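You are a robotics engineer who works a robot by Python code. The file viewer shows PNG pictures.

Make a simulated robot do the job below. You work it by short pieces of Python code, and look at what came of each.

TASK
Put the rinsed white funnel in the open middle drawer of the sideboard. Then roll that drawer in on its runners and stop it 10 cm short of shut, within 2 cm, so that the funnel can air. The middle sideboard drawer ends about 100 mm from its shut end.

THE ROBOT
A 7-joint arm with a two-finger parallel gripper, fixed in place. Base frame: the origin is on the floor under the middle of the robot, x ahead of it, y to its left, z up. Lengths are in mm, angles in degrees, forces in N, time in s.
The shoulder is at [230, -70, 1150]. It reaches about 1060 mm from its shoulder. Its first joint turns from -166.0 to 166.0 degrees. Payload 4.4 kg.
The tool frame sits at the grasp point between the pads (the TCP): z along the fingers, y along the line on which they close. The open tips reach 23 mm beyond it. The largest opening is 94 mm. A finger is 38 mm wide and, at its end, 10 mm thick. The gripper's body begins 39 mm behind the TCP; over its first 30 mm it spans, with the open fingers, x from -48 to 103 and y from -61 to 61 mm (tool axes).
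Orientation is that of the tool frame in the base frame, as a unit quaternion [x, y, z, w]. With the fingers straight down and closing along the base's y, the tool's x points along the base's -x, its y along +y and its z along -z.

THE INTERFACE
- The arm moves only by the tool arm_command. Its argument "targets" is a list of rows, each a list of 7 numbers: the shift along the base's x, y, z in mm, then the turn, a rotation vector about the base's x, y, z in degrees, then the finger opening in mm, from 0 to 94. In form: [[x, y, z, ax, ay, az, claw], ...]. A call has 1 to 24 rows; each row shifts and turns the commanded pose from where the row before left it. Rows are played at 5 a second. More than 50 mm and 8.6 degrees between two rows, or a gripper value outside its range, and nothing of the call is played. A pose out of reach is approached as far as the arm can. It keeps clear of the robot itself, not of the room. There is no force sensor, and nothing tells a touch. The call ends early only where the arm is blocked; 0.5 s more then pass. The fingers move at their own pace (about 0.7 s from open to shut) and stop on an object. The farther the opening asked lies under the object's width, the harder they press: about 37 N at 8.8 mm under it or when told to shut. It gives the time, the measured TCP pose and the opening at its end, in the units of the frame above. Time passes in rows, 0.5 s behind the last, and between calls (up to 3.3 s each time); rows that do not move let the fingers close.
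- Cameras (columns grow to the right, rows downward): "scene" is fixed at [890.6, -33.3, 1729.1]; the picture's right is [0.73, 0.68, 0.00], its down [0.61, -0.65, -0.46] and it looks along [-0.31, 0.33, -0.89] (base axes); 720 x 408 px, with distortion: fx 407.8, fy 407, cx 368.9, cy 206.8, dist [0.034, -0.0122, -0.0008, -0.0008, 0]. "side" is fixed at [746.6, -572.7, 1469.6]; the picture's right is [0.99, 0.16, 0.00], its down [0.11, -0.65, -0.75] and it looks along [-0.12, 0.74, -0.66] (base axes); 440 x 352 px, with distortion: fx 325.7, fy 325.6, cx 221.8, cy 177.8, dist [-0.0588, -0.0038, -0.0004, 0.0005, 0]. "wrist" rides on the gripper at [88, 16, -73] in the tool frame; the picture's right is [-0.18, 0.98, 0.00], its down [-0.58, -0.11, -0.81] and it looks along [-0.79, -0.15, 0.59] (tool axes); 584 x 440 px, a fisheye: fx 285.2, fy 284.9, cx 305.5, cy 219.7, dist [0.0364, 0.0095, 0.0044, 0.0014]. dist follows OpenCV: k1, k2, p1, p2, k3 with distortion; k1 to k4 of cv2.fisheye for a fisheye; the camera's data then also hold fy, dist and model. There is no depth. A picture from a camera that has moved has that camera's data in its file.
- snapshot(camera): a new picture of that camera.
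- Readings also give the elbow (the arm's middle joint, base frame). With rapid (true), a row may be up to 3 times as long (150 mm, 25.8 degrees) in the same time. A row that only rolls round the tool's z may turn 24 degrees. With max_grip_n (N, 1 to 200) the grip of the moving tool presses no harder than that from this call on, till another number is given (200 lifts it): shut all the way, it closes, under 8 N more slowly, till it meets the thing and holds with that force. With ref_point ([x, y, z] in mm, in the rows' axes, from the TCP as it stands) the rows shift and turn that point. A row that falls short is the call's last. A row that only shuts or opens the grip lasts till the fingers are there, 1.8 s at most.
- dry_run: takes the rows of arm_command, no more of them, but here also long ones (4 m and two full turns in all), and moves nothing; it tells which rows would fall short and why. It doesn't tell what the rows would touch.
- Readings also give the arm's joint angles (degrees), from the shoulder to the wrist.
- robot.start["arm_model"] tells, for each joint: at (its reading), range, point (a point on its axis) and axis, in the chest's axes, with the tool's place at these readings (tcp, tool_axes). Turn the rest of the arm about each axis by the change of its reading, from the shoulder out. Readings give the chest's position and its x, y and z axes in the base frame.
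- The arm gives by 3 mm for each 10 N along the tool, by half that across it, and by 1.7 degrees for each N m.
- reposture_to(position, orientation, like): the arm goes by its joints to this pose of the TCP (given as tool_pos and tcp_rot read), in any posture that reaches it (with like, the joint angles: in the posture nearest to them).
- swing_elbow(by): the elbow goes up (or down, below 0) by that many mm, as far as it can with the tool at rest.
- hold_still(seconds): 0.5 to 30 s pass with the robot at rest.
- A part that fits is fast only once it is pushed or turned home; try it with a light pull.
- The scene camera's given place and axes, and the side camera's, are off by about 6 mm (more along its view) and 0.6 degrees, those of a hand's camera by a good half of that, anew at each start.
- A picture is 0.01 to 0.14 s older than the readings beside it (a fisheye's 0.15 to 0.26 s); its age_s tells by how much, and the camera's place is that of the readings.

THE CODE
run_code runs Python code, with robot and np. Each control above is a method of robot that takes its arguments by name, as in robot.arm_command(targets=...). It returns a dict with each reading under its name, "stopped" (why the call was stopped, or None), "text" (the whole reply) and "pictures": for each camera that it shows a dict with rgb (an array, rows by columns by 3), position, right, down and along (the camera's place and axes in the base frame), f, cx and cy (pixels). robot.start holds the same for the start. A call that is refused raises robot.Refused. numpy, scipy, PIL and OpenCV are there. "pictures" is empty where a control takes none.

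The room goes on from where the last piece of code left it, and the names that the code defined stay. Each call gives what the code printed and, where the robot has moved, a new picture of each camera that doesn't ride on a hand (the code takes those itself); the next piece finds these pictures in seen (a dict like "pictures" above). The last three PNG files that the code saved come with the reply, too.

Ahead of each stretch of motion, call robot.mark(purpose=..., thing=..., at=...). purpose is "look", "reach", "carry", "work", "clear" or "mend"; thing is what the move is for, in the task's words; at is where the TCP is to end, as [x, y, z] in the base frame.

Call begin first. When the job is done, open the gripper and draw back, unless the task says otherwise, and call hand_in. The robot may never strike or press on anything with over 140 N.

Request:
begin()

```text
The code runs in /workdir/runs/start0.
t: 0.0
tool_pos: [312.7, 352.9, 1130.9]
tcp_rot: [-0.001, 1.0, 0.0, -0.001]
finger_gap: 93.9
joint angles: [-76.0, 11.3, 3.4, 128.8, -1.0, 40.0, 80.1]
elbow: [259.5, 61.7, 1597.6]
chest position: [231.0, 0.5, 1149.2]
chest axes: [[1.0, 0.0004, -0.0009], [-0.0004, 1.0, -0.0003], [0.0009, 0.0003, 1.0]]
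at 0 s; pictures: scene, side
```

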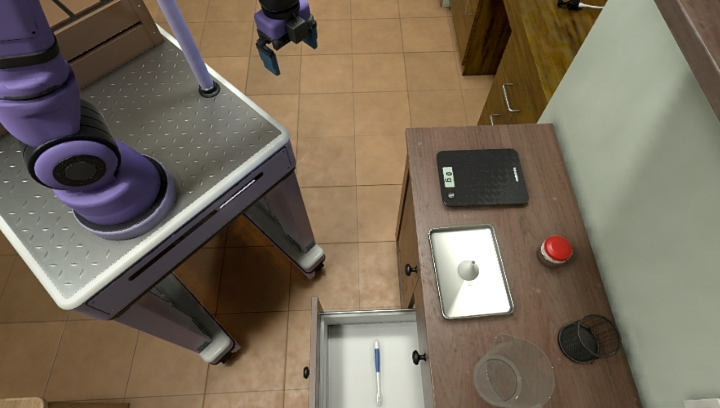

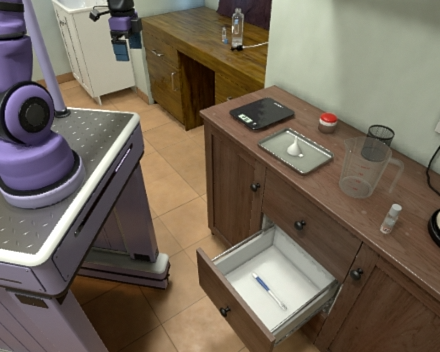

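```python
import numpy as np, cv2
from PIL import Image
s=robot.start
print(s.keys())
for k,v in s.items():
    if k!='pictures': print(k,v)
for n,p in s['pictures'].items():
    print(n,{k:v for k,v in p.items() if k!='rgb'})
def up(rgb,box,sc,name):
    x0,y0,x1,y1=box
    im=Image.fromarray(rgb).crop(box).resize((int((x1-x0)*sc),int((y1-y0)*sc)),Image.BICUBIC); im.save(name)
up(s['pictures']['scene']['rgb'],(280,110,660,408),3.5,'a.png')
up(s['pictures']['side']['rgb'],(180,80,440,352),4,'b.png')
w=robot.snapshot(camera='wrist')
print({k:v for k,v in w['pictures']['wrist'].items() if k!='rgb'})
up(w['pictures']['wrist']['rgb'],(0,0,584,440),2,'c.png')
```

```text
dict_keys(['stopped', 'text', 't', 'tool_pos', 'tcp_rot', 'finger_gap', 'joint angles', 'elbow', 'chest position', 'chest axes', 'pictures', 'arm_model'])
stopped None
text t: 0.0
tool_pos: [312.7, 352.9, 1130.9]
tcp_rot: [-0.001, 1.0, 0.0, -0.001]
finger_gap: 93.9
joint angles: [-76.0, 11.3, 3.4, 128.8, -1.0, 40.0, 80.1]
elbow: [259.5, 61.7, 1597.6]
chest position: [231.0, 0.5, 1149.2]
chest axes: [[1.0, 0.0004, -0.0009], [-0.0004, 1.0, -0.0003], [0.0009, 0.0003, 1.0]]
t 0.0
tool_pos [312.7, 352.9, 1130.9]
tcp_rot [-0.001, 1.0, 0.0, -0.001]
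finger_gap 93.9
joint angles [-76.0, 11.3, 3.4, 128.8, -1.0, 40.0, 80.1]
elbow [259.5, 61.7, 1597.6]
chest position [231.0, 0.5, 1149.2]
chest axes [[1.0, 0.0004, -0.0009], [-0.0004, 1.0, -0.0003], [0.0009, 0.0003, 1.0]]
arm_model {'at': [-76.04, 11.3, 3.39, 128.77, -1.03, 39.96, 80.14], 'range': [[-164.0, 164.0], [-84.0, 118.0], [-147.0, 147.0], [2.0, 147.0], [-164.0, 164.0], [-115.0, 115.0], [-172.0, 172.0]], 'point': [[-0.9, -70.3, -159.5], [-1.0, -70.4, 0.5], [5.5, -43.8, 137.7], [28.1, 58.5, 449.7], [48.9, 173.7, 375.2], [80.0, 351.8, 159.7], [80.0, 351.8, 89.7]], 'axis': [[0.0009, 0.0003, -1.0], [-0.9705, 0.2412, -0.0008], [0.0464, 0.1898, 0.9807], [-0.9828, 0.1844, 0.0108], [0.1104, 0.6331, -0.7662], [-0.9853, 0.1708, -0.0008], [0.0009, 0.0003, -1.0]], 'slides': [False, False, False, False, False, False, False], 'tcp': [80.1, 351.8, -17.3], 'tool_axes': [[-1.0, -0.0005, -0.0009], [-0.0005, 1.0, 0.0003], [0.0009, 0.0003, -1.0]]}
scene {'position': array([ 890.6,  -33.3, 1729.1]), 'right': array([0.7325, 0.6808, 0.    ]), 'down': array([ 0.6062, -0.6522, -0.4552]), 'along': array([-0.3099,  0.3334, -0.8904]), 'f': 407.8, 'cx': 368.9, 'cy': 206.8, 'fy': 407.0, 'dist': array([ 0.034 , -0.0122, -0.0008, -0.0008,  0.    ]), 'model': 'radial', 'age_s': 0.087}
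wrist {'position': array([ 223.8,  369.4, 1204. ]), 'right': array([ 1.834e-01,  9.831e-01, -9.000e-04]), 'down': array([ 0.5813, -0.1077,  0.8065]), 'along': array([ 0.7927, -0.1485, -0.5913]), 'f': 285.2, 'cx': 305.5, 'cy': 219.7, 'fy': 284.9, 'dist': array([0.0364, 0.0095, 0.0044, 0.0014]), 'model': 'fisheye', 'age_s': 0.192}
side {'position': array([ 746.6, -572.7, 1469.6]), 'right': array([0.9866, 0.1629, 0.    ]), 'down': array([ 0.1075, -0.6513, -0.7512]), 'along': array([-0.1224,  0.7412, -0.6601]), 'f': 325.7, 'cx': 221.8, 'cy': 177.8, 'fy': 325.6, 'dist': array([-0.0588, -0.0038, -0.0004,  0.0005,  0.    ]), 'model': 'radial', 'age_s': 0.086}
{'position': array([ 223.8,  369.4, 1204. ]), 'right': array([ 1.834e-01,  9.831e-01, -9.000e-04]), 'down': array([ 0.5813, -0.1077,  0.8065]), 'along': array([ 0.7927, -0.1485, -0.5913]), 'f': 285.2, 'cx': 305.5, 'cy': 219.7, 'fy': 284.9, 'dist': array([0.0364, 0.0095, 0.0044, 0.0014]), 'model': 'fisheye', 'age_s': 0.192}
at 0 s; pictures: a.png, b.png, c.png
```

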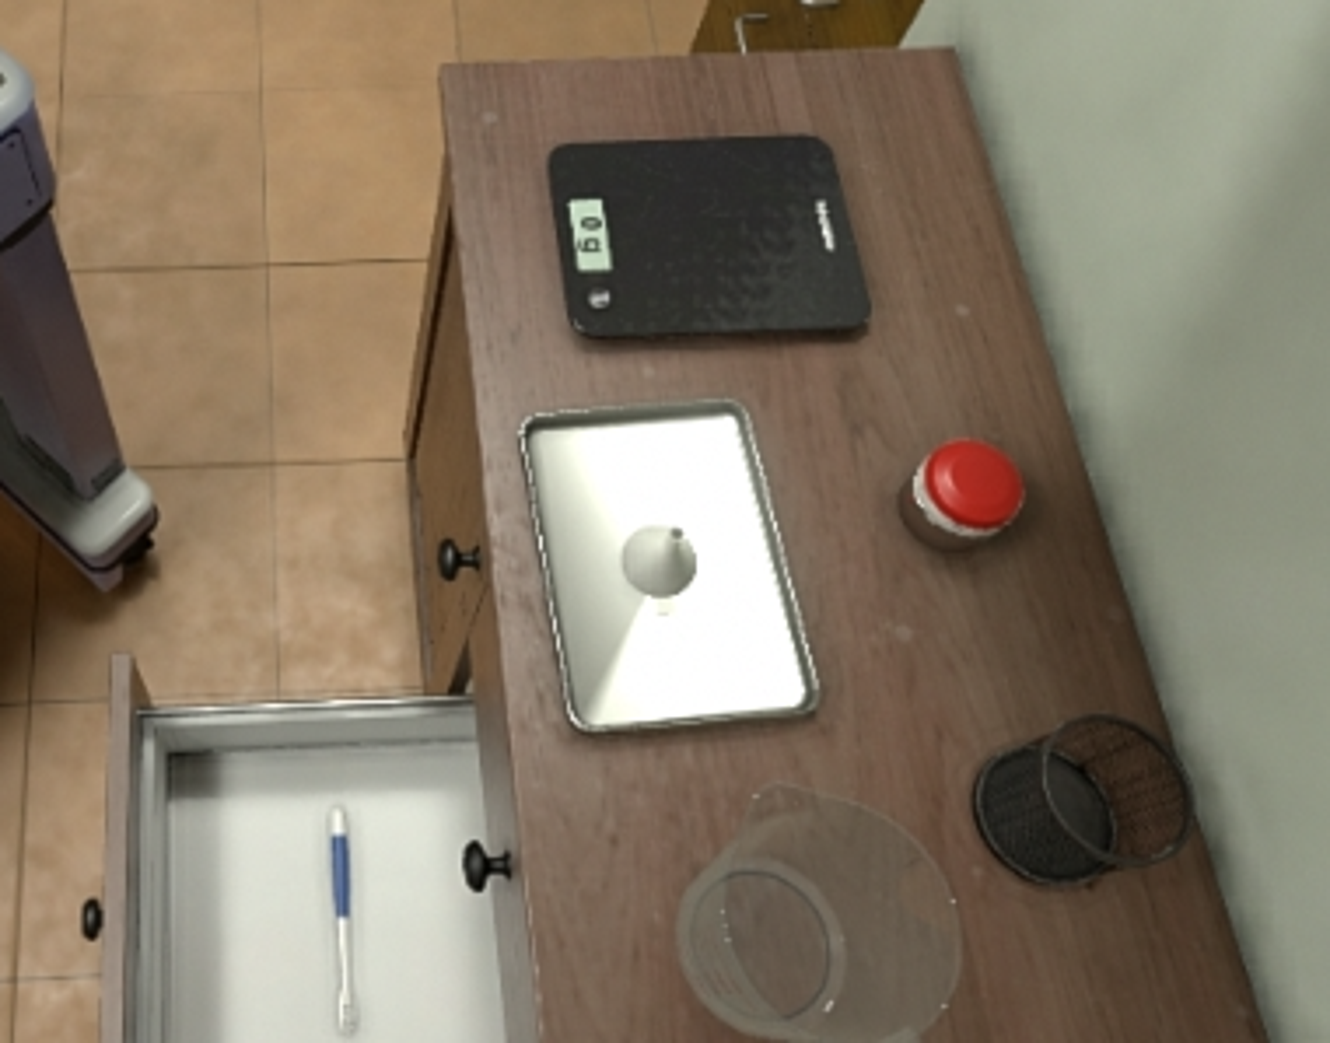

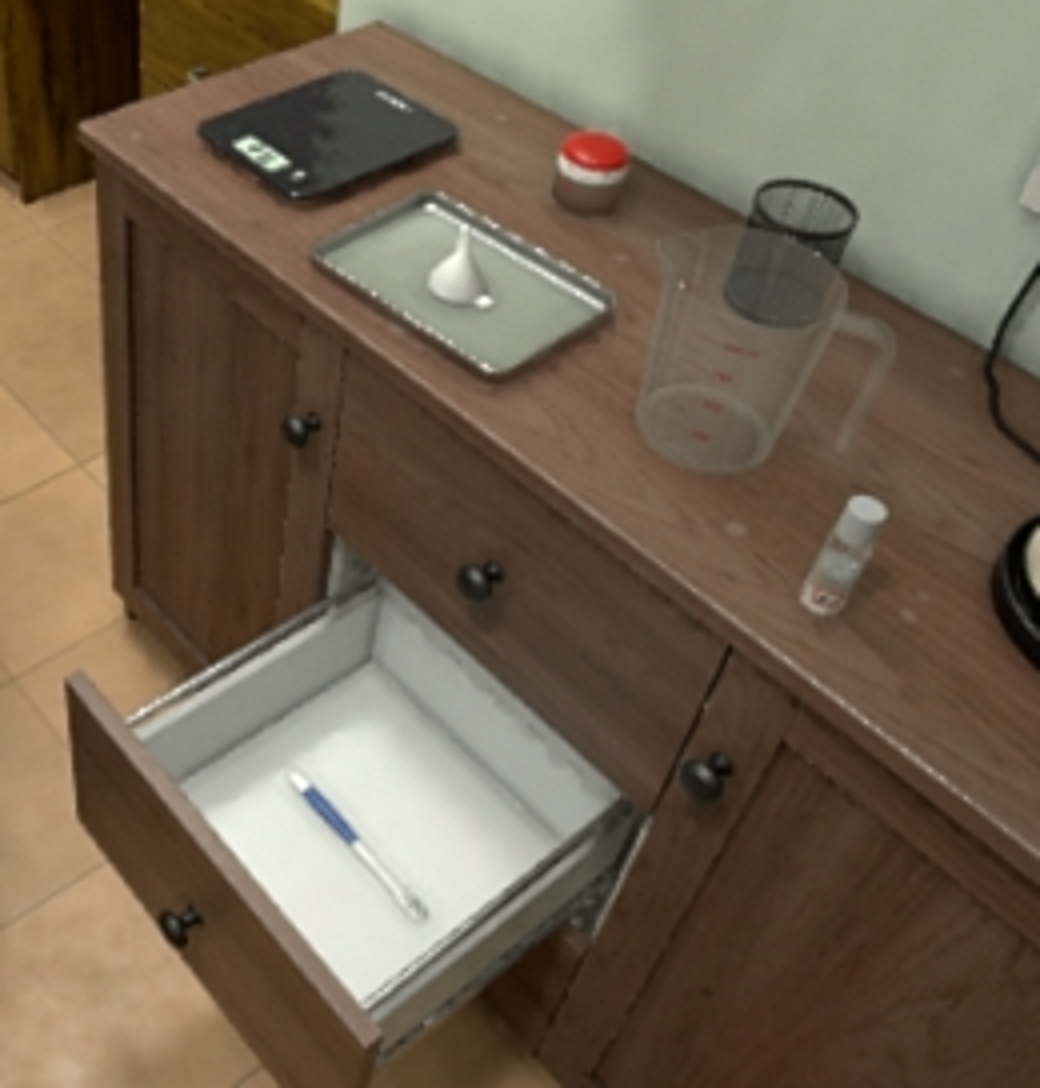

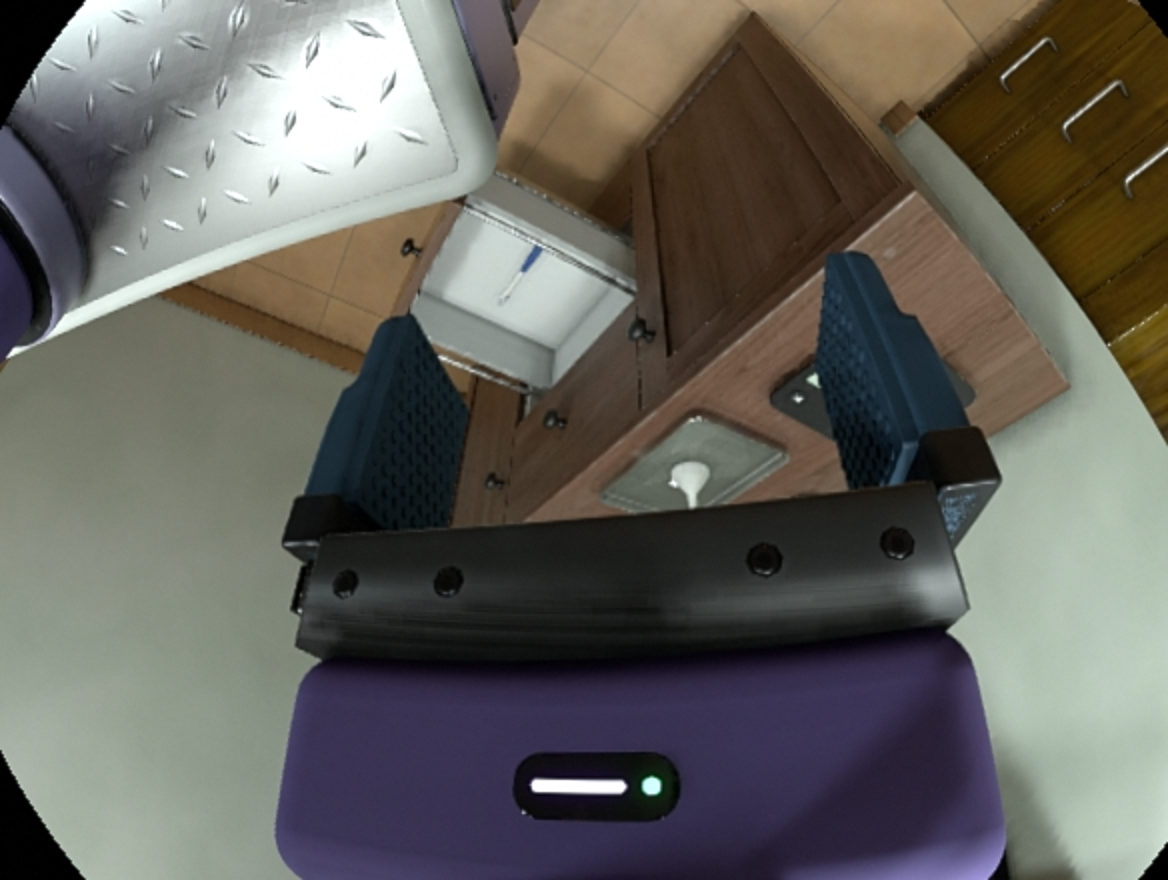

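```python
from PIL import ImageDraw
from scipy.spatial.transform import Rotation as R
from scipy.optimize import least_squares
P0={'scene':s['pictures']['scene'],'side':s['pictures']['side'],'wrist':w['pictures']['wrist']}
def Kmat(p): return np.array([[p['f'],0,p['cx']],[0,p.get('fy',p['f']),p['cy']],[0,0,1.]])
def Rm(p):
    M=np.array([p['right'],p['down'],p['along']],float); U,_,V=np.linalg.svd(M); return U@V
def ray(p,uv):
    pt=np.array([[uv]],float)
    if p['model']=='fisheye': n=cv2.fisheye.undistortPoints(pt,Kmat(p),np.array(p['dist'],float))[0,0]
    else: n=cv2.undistortPoints(pt,Kmat(p),np.array(p['dist'],float))[0,0]
    d=Rm(p).T@np.array([n[0],n[1],1]); return np.array(p['position'],float),d/np.linalg.norm(d)
def proj(p,X):
    X=np.atleast_2d(np.array(X,float)); c=(X-p['position'])@Rm(p).T
    if p['model']=='fisheye':
        r=np.hypot(c[:,0],c[:,1]); th=np.arctan2(r,c[:,2]); k=p['dist']
        td=th*(1+k[0]*th**2+k[1]*th**4+k[2]*th**6+k[3]*th**8)
        return np.c_[p['f']*td*c[:,0]/r+p['cx'],p['fy']*td*c[:,1]/r+p['cy']]
    return cv2.projectPoints(c,np.zeros(3),np.zeros(3),Kmat(p),np.array(p['dist'],float))[0][:,0]
def tri(obs):
    A=np.zeros((3,3));b=np.zeros(3);rs=[]
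    for p,uv in obs:
        o,d=ray(p,uv);M=np.eye(3)-np.outer(d,d);A+=M;b+=M@o;rs.append((o,d))
    X=np.linalg.solve(A,b)
    return X.round(1),[round(float(np.linalg.norm(np.cross(X-o,d))),1) for o,d in rs]
def onz(p,uv,z):
    o,d=ray(p,uv);return o+d*(z-o[2])/d[2]
def crop(p,box,sc,name,step=10,pts=None,gamma=1):
    rgb=p['rgb'] if isinstance(p,dict) else p
    if gamma!=1: rgb=(255*(rgb/255.)**gamma).astype(np.uint8)
    x0,y0,x1,y1=box
    im=Image.fromarray(rgb).crop(box).resize((int((x1-x0)*sc),int((y1-y0)*sc)),Image.BICUBIC)
    d=ImageDraw.Draw(im)
    if step:
      for x in range((x0//step+1)*step,x1,step):
        X=(x-x0+.5)*sc; d.line([(X,0),(X,8)],fill=(255,255,0)); d.text((X+2,8),str(x),fill=(255,255,0))
        for y in range((y0//step+1)*step,y1,step):
            Y=(y-y0+.5)*sc; d.ellipse([X-1,Y-1,X+1,Y+1],fill=(0,255,255))
      for y in range((y0//step+1)*step,y1,step):
        Y=(y-y0+.5)*sc; d.line([(0,Y),(8,Y)],fill=(255,255,0)); d.text((10,Y-4),str(y),fill=(255,255,0))
    if pts is not None:
        for u,v in pts:
            X=(u-x0+.5)*sc;Y=(v-y0+.5)*sc; d.ellipse([X-2,Y-2,X+2,Y+2],fill=(255,0,0))
    im.save(name)
crop(P0['scene'],(420,220,520,325),10,'a.png')
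crop(P0['side'],(250,120,340,182),12,'b.png')
crop(P0['wrist'],(290,195,400,265),10,'c.png')
def a2(x,y): return ((x)/3.5+280-.5,(y)/3.5+110-.5)
def b2(x,y): return ((x)/4+180-.5,(y)/4+80-.5)
def c2(x,y): return (x/2-.5,y/2-.5)
S,D,W=P0['scene'],P0['side'],P0['wrist']
print('top corner FL',tri([(S,a2(441,65)),(D,b2(79,124)),(W,c2(917,192))]))
print('top corner BL',tri([(S,a2(953,47)),(D,b2(378,21)),(W,c2(1070,383))]))
print('door knob',tri([(S,a2(449,560)),(D,b2(296,431)),(W,c2(637,329))]))
print('top drawer knob',tri([(S,a2(474,866)),(D,b2(476,582)),(W,c2(551,420))]))
print('mid drawer knob',tri([(S,a2(92,918)),(D,b2(175,929)),(W,c2(406,247))]))
print('front corner',tri([(S,a2(113,655)),(D,b2(66,681))]))
print('front corner in',tri([(S,a2(131,655)),(D,b2(80,671))]))
print('tip',tri([(S,a2(677,533)),(D,b2(465,227))]))
print('tab',tri([(S,a2(664,607)),(D,b2(484,301)),(W,c2(674,482))]))
print('brush end',tri([(S,a2(338,806)),(D,b2(289,770))]))
print('brush head',tri([(S,a2(348,1033)),(D,b2(424,920)),(W,c2(501,302))]))
print('floor corner',tri([(S,a2(168,755)),(D,b2(170,790))]))
```

```text
top corner FL (array([468. , 573.9, 800.3]), [5.2, 4.1, 4.2])
top corner BL (array([759.6, 871. , 794.6]), [5.0, 5.3, 1.8])
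door knob (array([723.1, 305. , 656. ]), [6.1, 4.6, 3.6])
top drawer knob (array([883.4, 145.4, 659.3]), [6.8, 4.4, 4.4])
mid drawer knob (array([671.5, -68.8, 422.6]), [6.7, 4.8, 4.1])
front corner (array([552.5,  80.6, 542.7]), [4.3, 4.3])
front corner in (array([563.5,  90.6, 545.6]), [5.0, 5.0])
tip (array([847.1, 348. , 865.7]), [5.8, 5.8])
tab (array([870.2, 330.8, 802.8]), [5.9, 5.1, 1.8])
brush end (array([752.9, 143.5, 356.6]), [6.3, 6.3])
brush head (array([888.6,  17.1, 338.4]), [7.3, 5.7, 4.9])
floor corner (array([635.1,  60.4, 433.1]), [8.2, 8.2])
at 0 s; pictures: a.png, b.png, c.png
```

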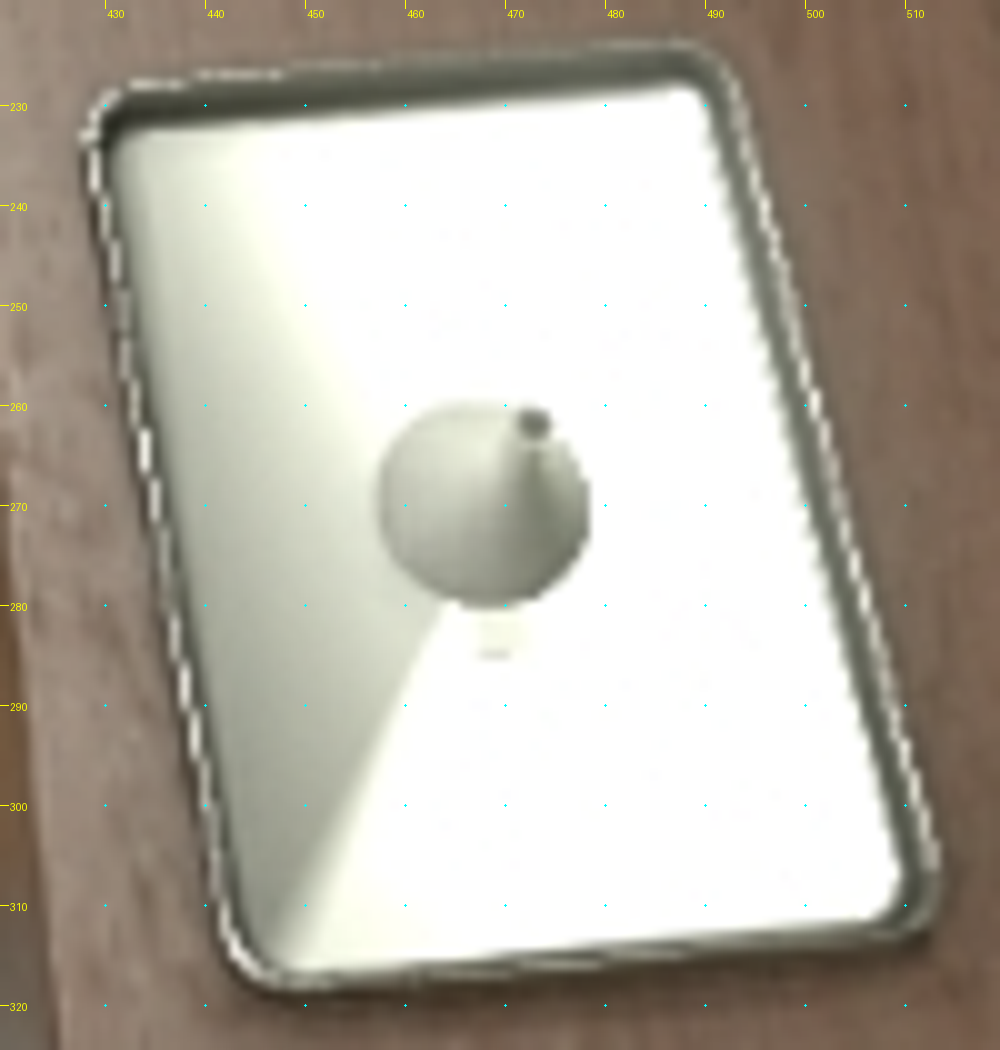

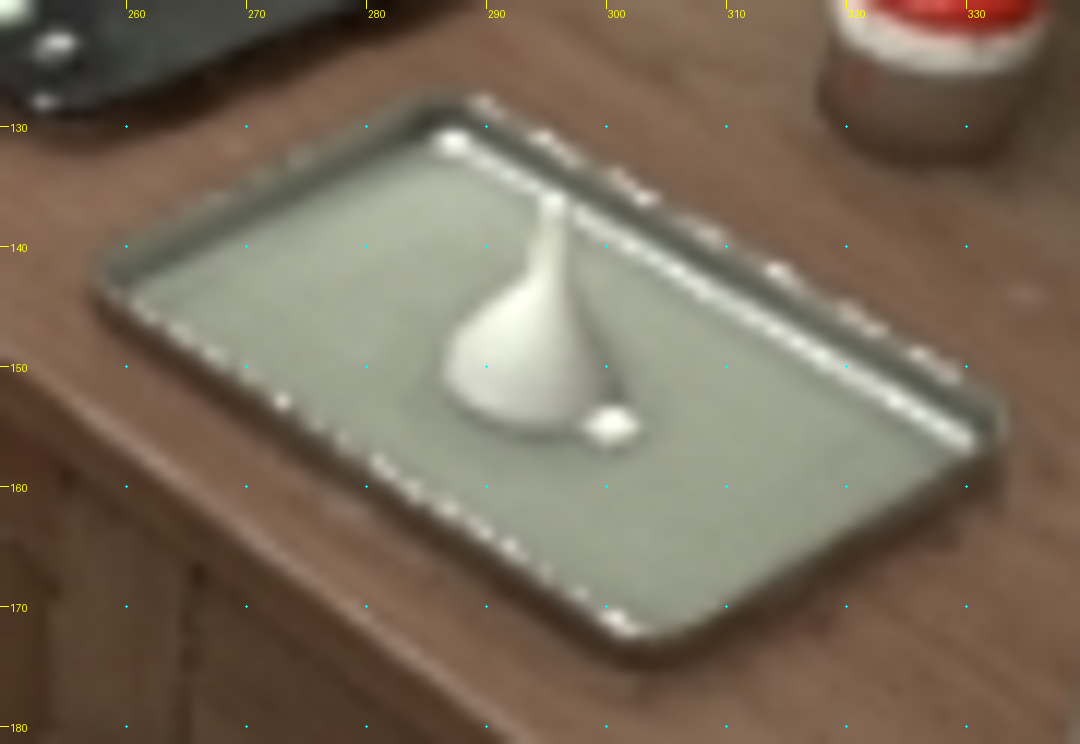

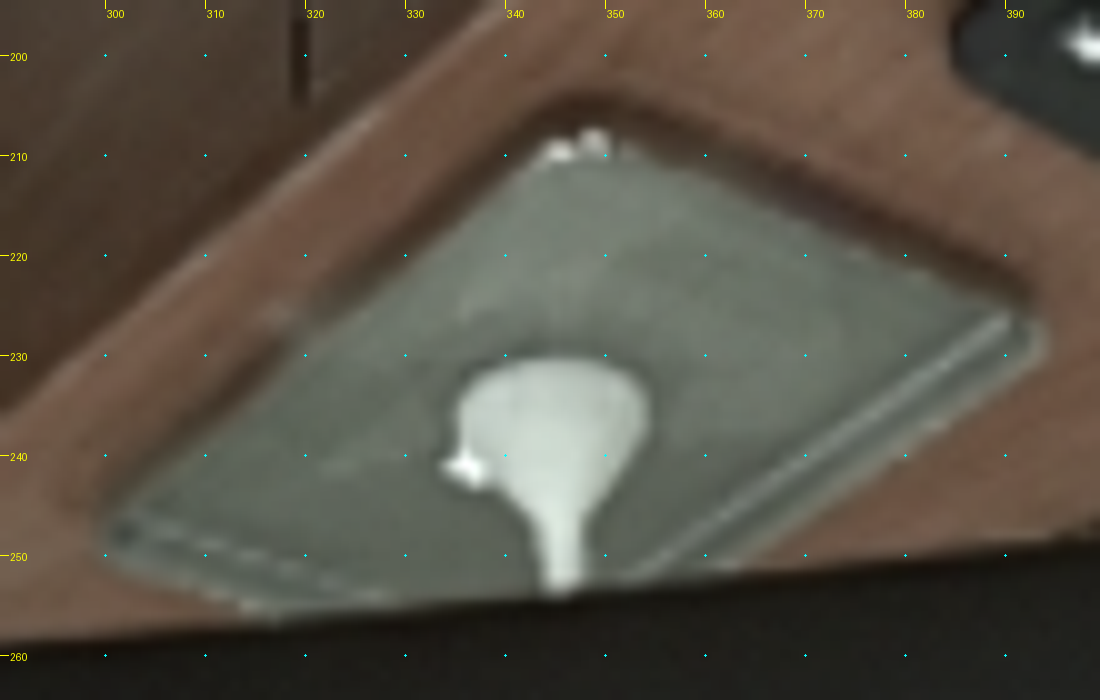

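```python
crop(S,(295,250,435,408),7,'a.png',gamma=0.7)
crop(D,(185,200,375,352),6,'b.png',gamma=0.7)
crop(W,(185,70,345,255),6,'c.png',gamma=0.7)
```

```text
at 0 s; pictures: a.png, b.png, c.png
```

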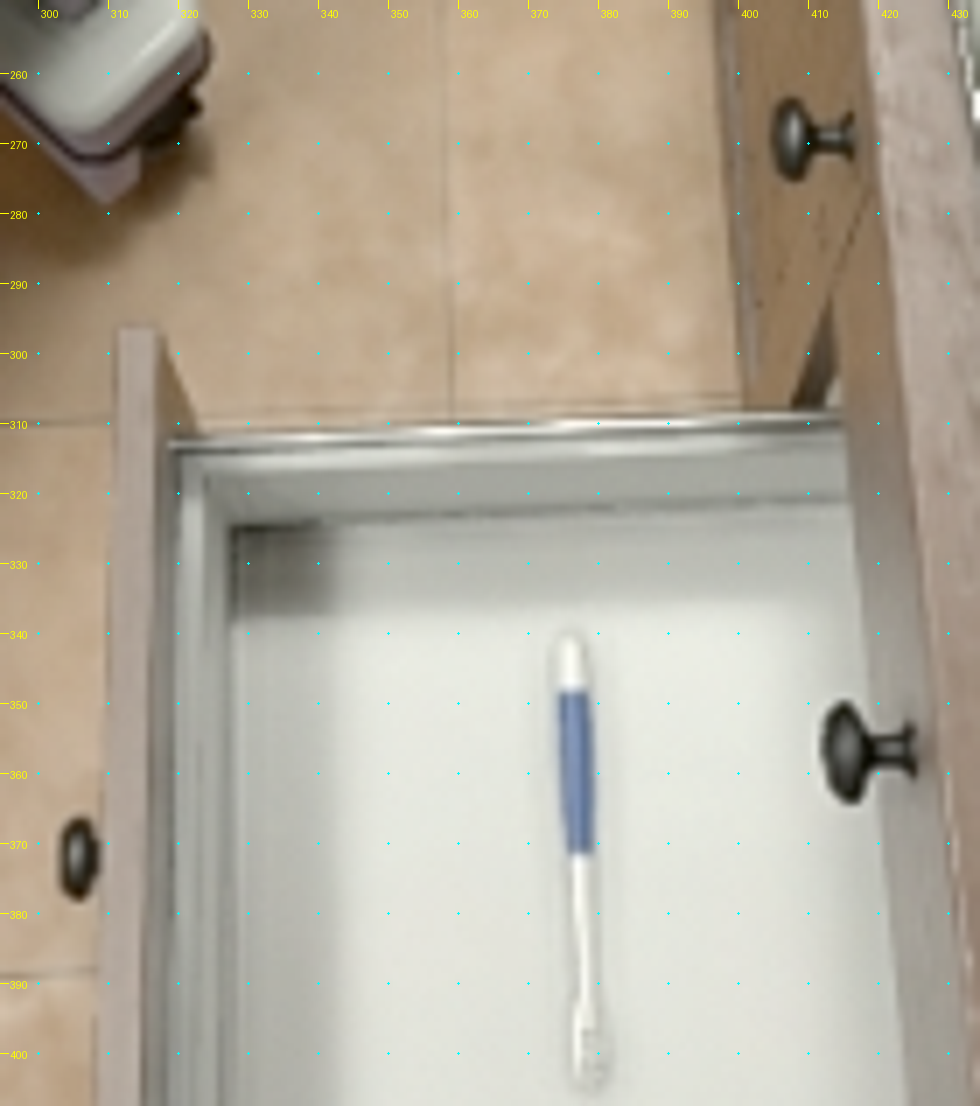

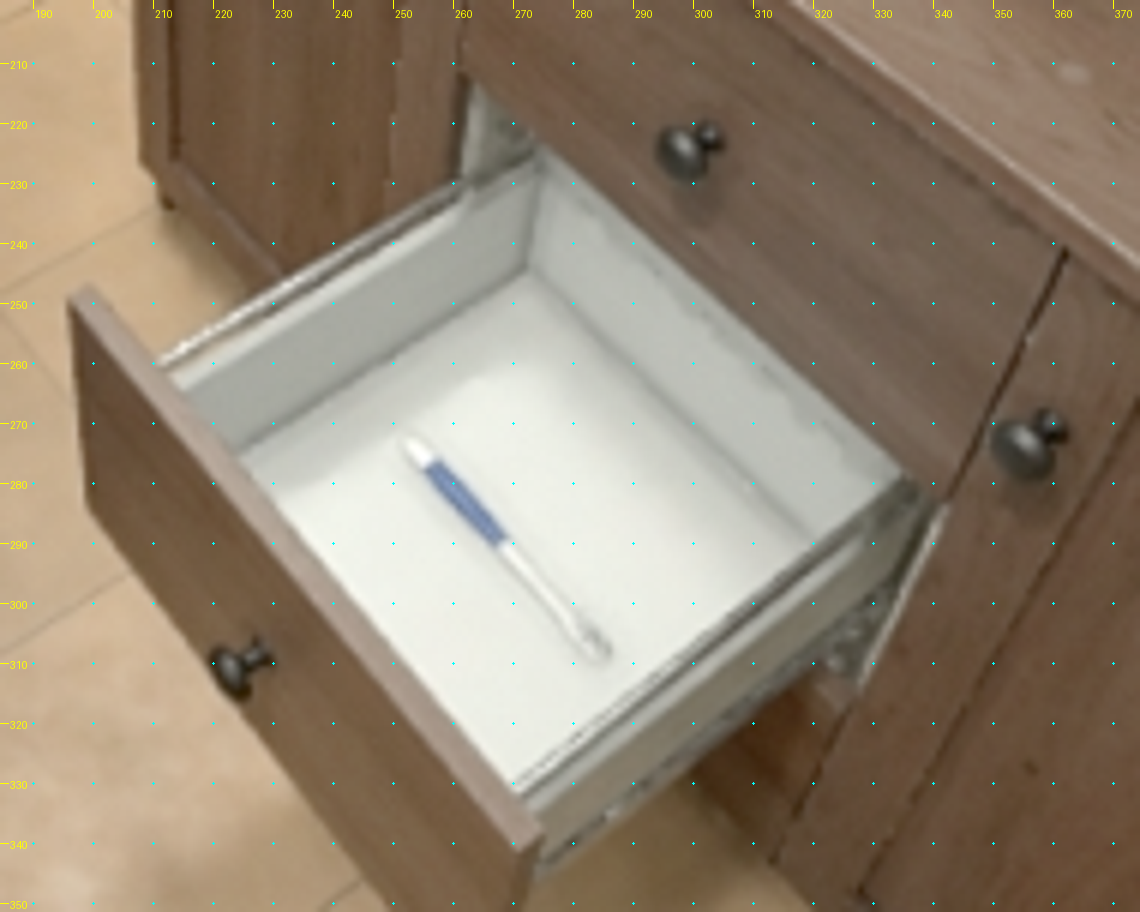

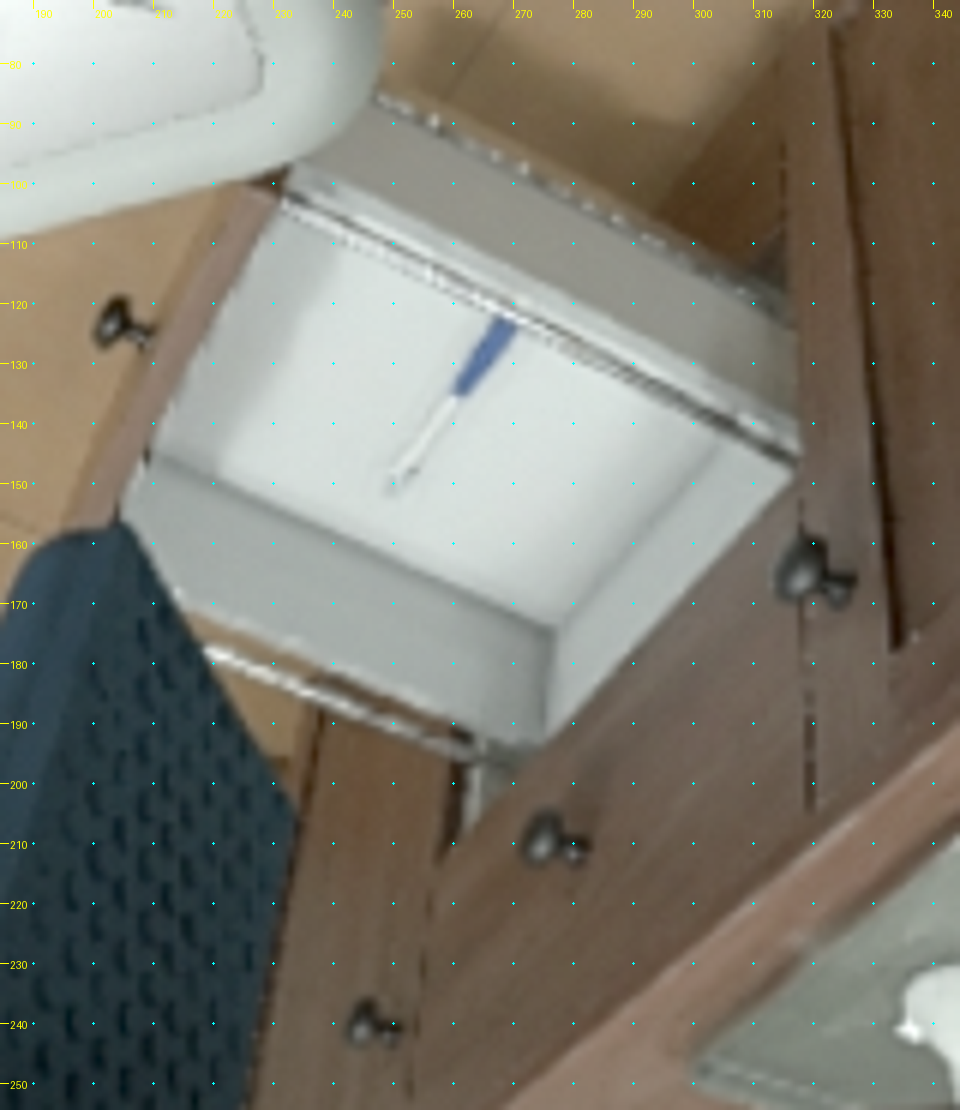

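```python
def toolpts(r,pts):
    Rt=R.from_quat(r['tcp_rot']).as_matrix(); return np.array(r['tool_pos'])+np.array(pts,float)@Rt.T
tp=toolpts(s,[[0,47,23],[0,-47,23],[0,57,23],[0,-57,23],[0,0,0],[19,47,0],[-19,47,0],[19,-47,0],[-19,-47,0],[88,16,-73]])
crop(S,(240,0,335,85),10,'a.png',pts=proj(S,tp),gamma=.7)
crop(D,(80,0,160,70),12,'b.png',pts=proj(D,tp),gamma=.7)
crop(W,(100,100,520,350),2.5,'c.png',step=50,pts=proj(W,tp[:-1]),gamma=.7)
```

```text
at 0 s; pictures: a.png, b.png, c.png
```

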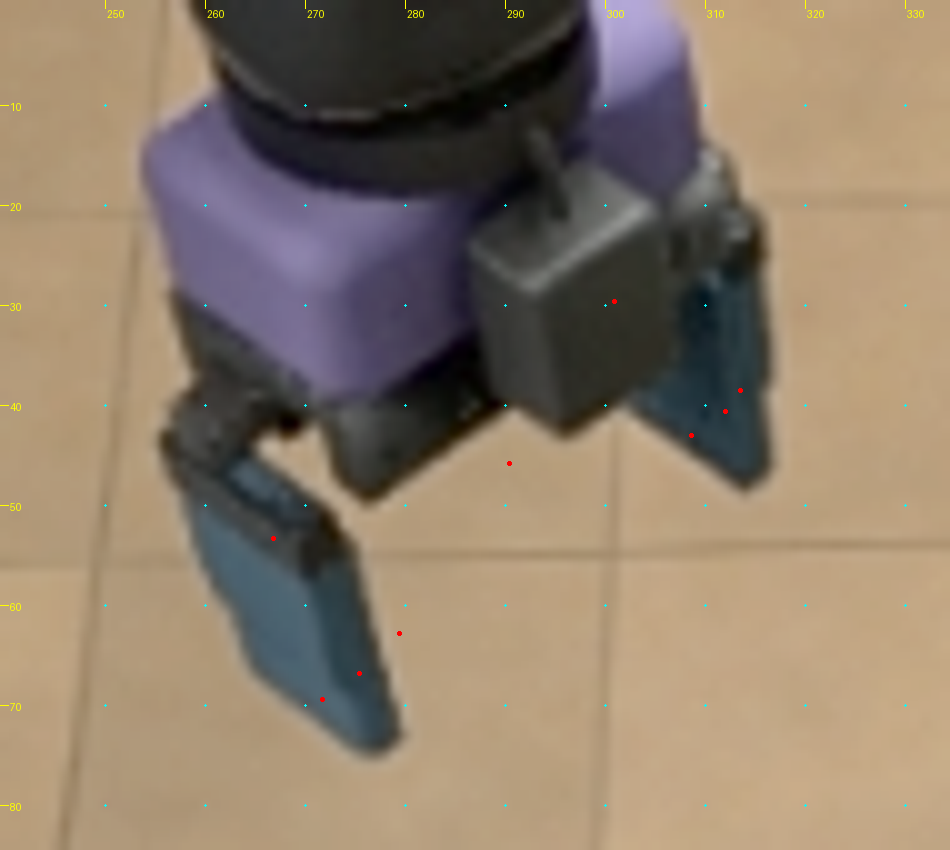

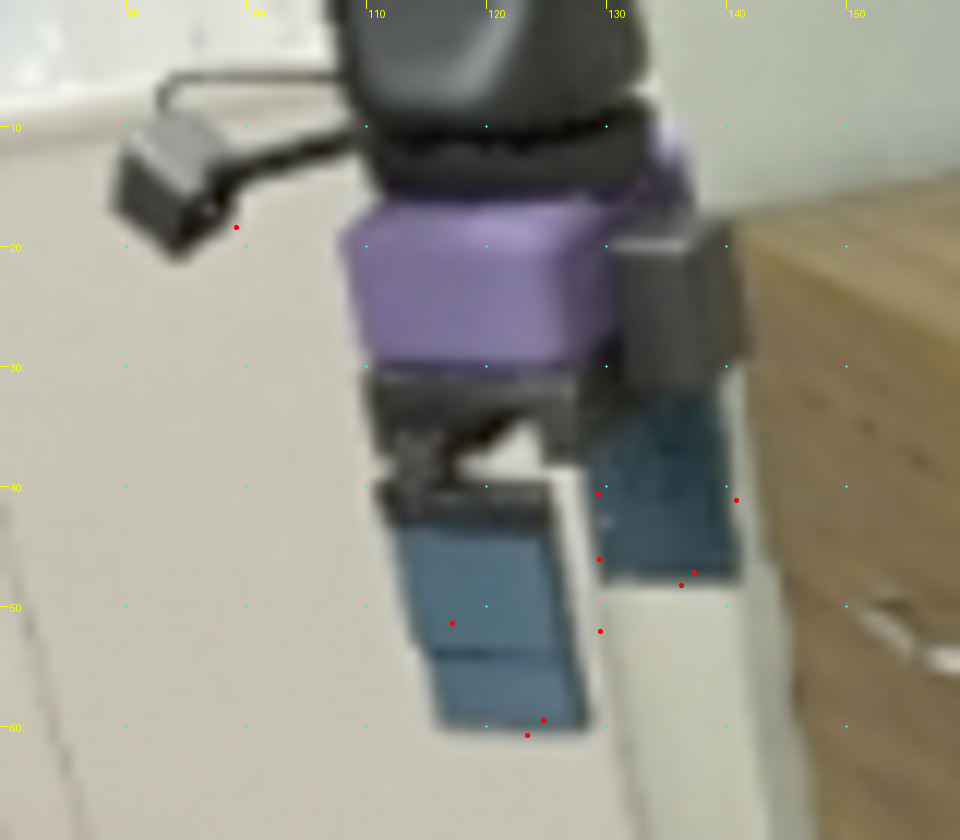

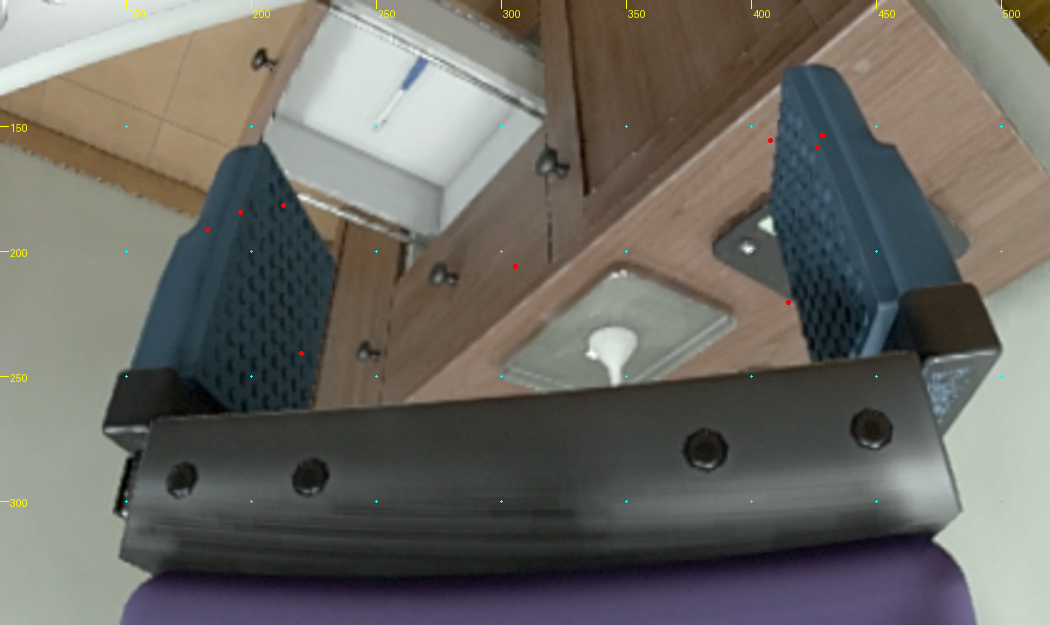

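```python
PICS={'S':S,'D':D,'W0':W}
OBS={
'FL':{'S':a2(441,65),'D':b2(79,124),'W0':c2(917,192)},
'BL':{'S':a2(953,47),'D':b2(378,21),'W0':c2(1070,383)},
'kdoor':{'S':(407.7,269.4),'D':(254.0-.5,187.3),'W0':(318.0,164.5)},
'ktop':{'S':(415.2,357),'D':(298.2,225.2),'W0':(274.6,209.2)},
'kmid':{'S':(305.8,372.1),'D':(223.0,311.6),'W0':(203.0,123.2)},
'kdoor2':{'D':(355.0,274.7),'W0':(245.0,240.0)},
'fo':{'S':(311.5,296.2),'D':(195.8,249.3),'W0':(225.5,100.0)},
'fi':{'S':(317.0,296.2),'D':(199.5,246.6)},
'tip':{'S':(472.9,261.7),'D':(295.6,136.2)},
'tab':{'S':(469.4,283.0),'D':(300.4,154.9),'W0':(336.0,241.0)},
'blue1':{'S':(376.2,348.2),'D':(256.1,276.9)},
'blue2':{'S':(377.3,371.4),'D':(268.2,289.9),'W0':(261.2,135.0)},
'head':{'S':(378.7,404.3),'D':(285.5,309.0),'W0':(250,151)},
'lcd':{'S':a2(599,298),'D':(254.2,123.0),'W0':(398.7,198.6)},
}
KN=[('W0',[19,-47,23],(203.5,156.5)),('W0',[-19,-47,23],(234,205)),('W0',[19,47,23],(413.5,127)),('W0',[-19,47,23],(407,178)),
('D',[19,-57,23],(116.2,60.2)),('D',[-19,-57,23],(128.6,60.5)),('D',[19,47,23],(129.6,48)),('D',[-19,47,23],(141.4,48)),
('S',[19,-57,23],(264.8,67)),('S',[-19,-57,23],(276,75.3)),('S',[-19,-47,23],(280,73)),('S',[-19,47,23],(314,48.7)),('S',[-19,57,23],(316.8,46.5))]
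KN=[(c,toolpts(s,[x])[0],uv,1.5) for c,x,uv in KN]
def adj(p,x):
    M=Rm(p); q=dict(p); q['position']=np.array(p['position'])+M.T@x[:3]
    M2=R.from_rotvec(np.radians(x[3:6])).as_matrix()@M
    q['right'],q['down'],q['along']=M2; return q
def cams(x):
    return {k:adj(p,x[{'S':0,'D':6,'W':12}[k[0]]:][:6]) for k,p in PICS.items()}
def BA(verbose=True):
    names=list(OBS); X0=[tri([(PICS[c],uv) for c,uv in OBS[k].items()])[0] for k in names]
    sig=np.array([4,4,6,.4,.4,.4]*2+[2.3,2.3,3,.25,.25,.25])
    def f(x):
        C=cams(x); r=list(x[:18]/sig)
        for i,k in enumerate(names):
            for c,uv in OBS[k].items(): r+=list((proj(C[c],x[18+3*i:21+3*i])[0]-uv)/0.5)
        for c,X,uv,sg in KN: r+=list((proj(C[c],X)[0]-uv)/sg)
        return np.array(r)
    o=least_squares(f,np.r_[np.zeros(18),np.ravel(X0)],loss='soft_l1')
    C=cams(o.x); PT={k:o.x[18+3*i:21+3*i] for i,k in enumerate(names)}
    if verbose:
        print(o.x[:18].reshape(3,6).round(2),o.cost)
        for k in names: print(k,PT[k].round(1),{c:(proj(C[c],PT[k])[0]-uv).round(1).tolist() for c,uv in OBS[k].items()})
    return C,PT,o.x[:18]
C,PT,XC=BA()
d=PT['kdoor2']-PT['kdoor'];print(np.degrees(np.arctan2(d[1],d[0])))
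d=PT['BL']-PT['FL'];print(np.degrees(np.arctan2(d[1],d[0])))
d=PT['ktop']-PT['kmid'];print(np.degrees(np.arctan2(d[1],d[0])),np.hypot(d[0],d[1]))
ang=np.radians(45.3); N=np.array([np.cos(ang),np.sin(ang),0]); T=np.array([np.sin(ang),-np.cos(ang),0]); Z=np.array([0,0,1.])
def ntz(X): return np.array([X@N,X@T,X[2]]).round(1)
def xyz(n,t,z): return n*N+t*T+z*Z
for k in PT: print(k,ntz(PT[k]))
zf=PT['blue2'][2]-8
print('floor corners',ntz(onz(C['S'],(327.5,324.7),zf)),ntz(onz(C['D'],(272.3,244),zf)),ntz(onz(C['W0'],(277,174.3),zf)),ntz(onz(C['W0'],(210.5,145.5),zf)))
for uv in [(457.2,269.5),(478.6,270.5),(468.5,280.3),(467,259.6)]: print(onz(C['S'],uv,805))
```

```text
[[-0.24 -1.89  4.83 -0.17 -0.15 -0.07]
 [ 1.02  0.92 -0.65  0.07 -0.21 -0.07]
 [-2.53 -0.23 -4.11  0.02  0.03  0.06]] 14.66073825364377
FL [469.5 578.3 797. ] {'S': [0.3, -0.2], 'D': [0.1, -0.2], 'W0': [-0.3, -0.1]}
BL [762.9 877.7 790.3] {'S': [-0.2, 0.3], 'D': [-0.0, 0.4], 'W0': [0.9, 0.3]}
kdoor [724.2 305.4 656. ] {'S': [0.1, 0.1], 'D': [-0.1, -0.1], 'W0': [-0.1, -0.1]}
ktop [883.5 145.2 658.4] {'S': [0.1, 0.1], 'D': [-0.2, 0.0], 'W0': [0.0, 0.1]}
kmid [671.5 -67.6 422.5] {'S': [0.1, -0.1], 'D': [-0.1, 0.1], 'W0': [-0.1, 0.1]}
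kdoor2 [1044.7  -14.1  654.8] {'D': [-0.1, 0.1], 'W0': [0.1, 0.1]}
fo [551.   87.8 535.2] {'S': [0.0, 0.2], 'D': [0.1, -0.2], 'W0': [-0.1, -0.2]}
fi [562.2  99.1 536.4] {'S': [-0.1, -0.1], 'D': [0.2, 0.1]}
tip [849.4 353.8 860.8] {'S': [-0.2, -0.2], 'D': [0.7, 0.1]}
tab [871.8 330.4 803.3] {'S': [-0.4, 0.1], 'D': [0.1, 0.1], 'W0': [0.7, 0.2]}
blue1 [772.1 132.5 341.7] {'S': [-0.1, -0.1], 'D': [0.2, 0.1]}
blue2 [821.9  84.  341.6] {'S': [0.1, -0.1], 'D': [0.1, -0.0], 'W0': [-0.3, -0.1]}
head [887.8  17.8 341.5] {'S': [0.1, 0.2], 'D': [-0.1, -0.3], 'W0': [-0.2, -0.2]}
lcd [700.6 480.8 818.6] {'S': [0.3, -0.2], 'D': [-0.2, 0.2], 'W0': [-0.2, 0.0]}
-44.918561179104536
45.57915521954144
45.105642233695406 300.4360678077227
FL [741.3 -73.  797. ]
BL [1160.5  -75.1  790.3]
kdoor [726.5 300.  656. ]
ktop [724.7 525.9 658.4]
kmid [424.2 524.9 422.5]
kdoor2 [724.8 752.5 654.8]
fo [450.  329.9 535.2]
fi [465.9 329.9 536.4]
tip [848.9 354.9 860.8]
tab [848.1 387.2 803.3]
blue1 [637.3 455.6 341.7]
blue2 [637.8 525.1 341.6]
head [637.1 618.5 341.5]
lcd [834.6 159.8 818.6]
floor corners [479.5 373.1 333.6] [801.3 370.5 333.6] [796.9 680.5 333.6] [490.1 683.8 333.6]
[832.0316324  337.60985882 805.        ]
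[870.2017355 369.7559152 805.       ]
[867.00633084 334.45384113 805.        ]
[834.19572599 373.1371076  805.        ]
at 0 s; pictures: none, as the robot has not moved
```

```python
print('cart corner',tri([(C['S'],(288,133)),(C['D'],(139,115))]))
from scipy.spatial.transform import Slerp
from scipy.interpolate import CubicSpline, PchipInterpolator
def ori(yaw,tilt=0):
    # tool x heading yaw (deg) when fingers are down; tilt swings fingers away from tool x
    a=np.radians(yaw); x=np.array([np.cos(a),np.sin(a),0]); z=-Z; y=np.cross(z,x)
    t=np.radians(tilt); x2=x*np.cos(t)+z*np.sin(t); z2=z*np.cos(t)-x*np.sin(t)
    return R.from_matrix(np.c_[x2,y,z2])
cur={'p':np.array(s['tool_pos'],float),'R':R.from_quat(s['tcp_rot']),'g':94.}
def longrows(poses):
    p,Rr=cur['p'],cur['R'];rows=[]
    for q,Q,g in poses:
        rows.append([*(np.array(q)-p),*np.degrees((Q*Rr.inv()).as_rotvec()),g]);p,Rr=np.array(q,float),Q
    return [[float(v) for v in r] for r in rows]
FUN=np.array([850.5,353.8,0])
O1=ori(135.3); O2=ori(225.3,45)
print(O2.as_matrix().round(2))
r=robot.dry_run(targets=longrows([(FUN+[0,0,930],O1,40),(FUN+[0,0,858],O1,40),(FUN+[0,0,920],O1,5),(xyz(570,480,880),O1,5),(xyz(560,525,393),O1,5),(xyz(560,525,620),O1,40),(xyz(370,525,600),O2,60),(xyz(370,525,450),O2,60),(xyz(415,525,422),O2,60),(xyz(615,525,422),O2,20)]))
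print(r['text'])
```

```text
cart corner (array([339.6, 282.5, 936.7]), [2.9, 2.9])
[[-0.5  -0.71  0.5 ]
 [-0.5   0.7   0.5 ]
 [-0.71  0.   -0.71]]
every row is in reach
at 0 s; pictures: scene, side
```

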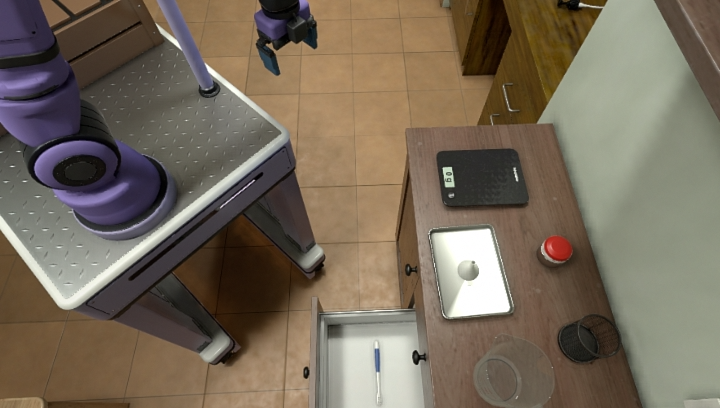

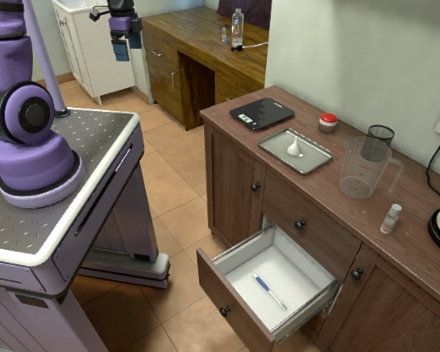

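```python
def plan(way,Rend=None,g=None,vmax=45,amax=7.5,rwin=(0,1),gwin=(0,1),ease=True):
    pts=np.array([cur['p']]+[np.array(q,float) for q in way])
    Rend=cur['R'] if Rend is None else Rend; g=cur['g'] if g is None else g
    u=np.r_[0,np.cumsum(np.linalg.norm(np.diff(pts,axis=0),axis=1))]
    cs=PchipInterpolator(u,pts) if len(pts)>2 else (lambda t: pts[0]+np.outer(t/u[-1],pts[1]-pts[0]))
    dense=cs(np.linspace(0,u[-1],600)); L=np.r_[0,np.cumsum(np.linalg.norm(np.diff(dense,axis=0),axis=1))]
    rv=(Rend*cur['R'].inv()).as_rotvec()
    for n in range(1,80):
        wts=np.array([min(1,(i+1)/2.5,(n-i)/3) for i in range(n)]) if ease else np.ones(n)
        f=np.r_[0,np.cumsum(wts)]/wts.sum()
        P=np.array([np.interp(f*L[-1],L,dense[:,k]) for k in range(3)]).T
        fr=np.clip((f-rwin[0])/(rwin[1]-rwin[0]),0,1); fg=np.clip((f-gwin[0])/(gwin[1]-gwin[0]),0,1)
        if np.linalg.norm(np.diff(P,axis=0),axis=1).max()<=vmax and np.degrees(np.linalg.norm(rv))*np.diff(fr).max()<=amax: break
    G=cur['g']+(g-cur['g'])*fg
    rows=[[*(P[i+1]-P[i]),*np.degrees(rv*(fr[i+1]-fr[i])),G[i+1]] for i in range(n)]
    return [[float(v) for v in r] for r in rows]
def play(rows,**kw):
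    global last
    for i in range(0,len(rows),24):
        ch=rows[i:i+24]
        last=robot.arm_command(targets=ch,**kw)
        for r in ch:
            cur['p']=cur['p']+r[:3]; cur['R']=R.from_rotvec(np.radians(r[3:6]))*cur['R']; cur['g']=r[6]
        if last['stopped']: break
    print(len(rows),'rows;',last['text'],'\naim',cur['p'].round(1),'ntz',ntz(np.array(last['tool_pos'])))
    return last
def snap(name):
    p=robot.snapshot(camera='wrist')['pictures']['wrist']; PICS[name]=p; return p
robot.mark(purpose='reach',thing='white funnel',at=[850.5,353.8,858])
rows=plan([[600,353.5,1075],[790,353.8,985],FUN+[0,0,925]],O1,40,rwin=(0,.9))
play(rows)
W1=snap('W1'); w1=adj(W1,XC[12:])
crop(W1,(0,0,584,440),2,'a.png',step=0,pts=proj(w1,[PT['tip'],PT['tab'],FUN+[0,0,800]]))
```

```text
15 rows; t: 3.5
tool_pos: [848.2, 350.1, 926.5]
tcp_rot: [0.381, 0.925, 0.001, 0.001]
finger_gap: 39.4
joint angles: [-39.8, 58.4, -9.4, 75.8, 11.1, 46.5, 72.0]
elbow: [554.1, 193.8, 1359.5]
joints allow a turn about the tool's z of: [120.0, -290.0]
chest position: [231.6, 1.3, 1149.2]
chest axes: [[1.0, -0.0001, -0.0015], [0.0001, 1.0, -0.0005], [0.0015, 0.0005, 1.0]] 
aim [850.5 353.8 925. ] ntz [845.5 356.6 926.5]
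at 4 s; pictures: scene, side, a.png
```

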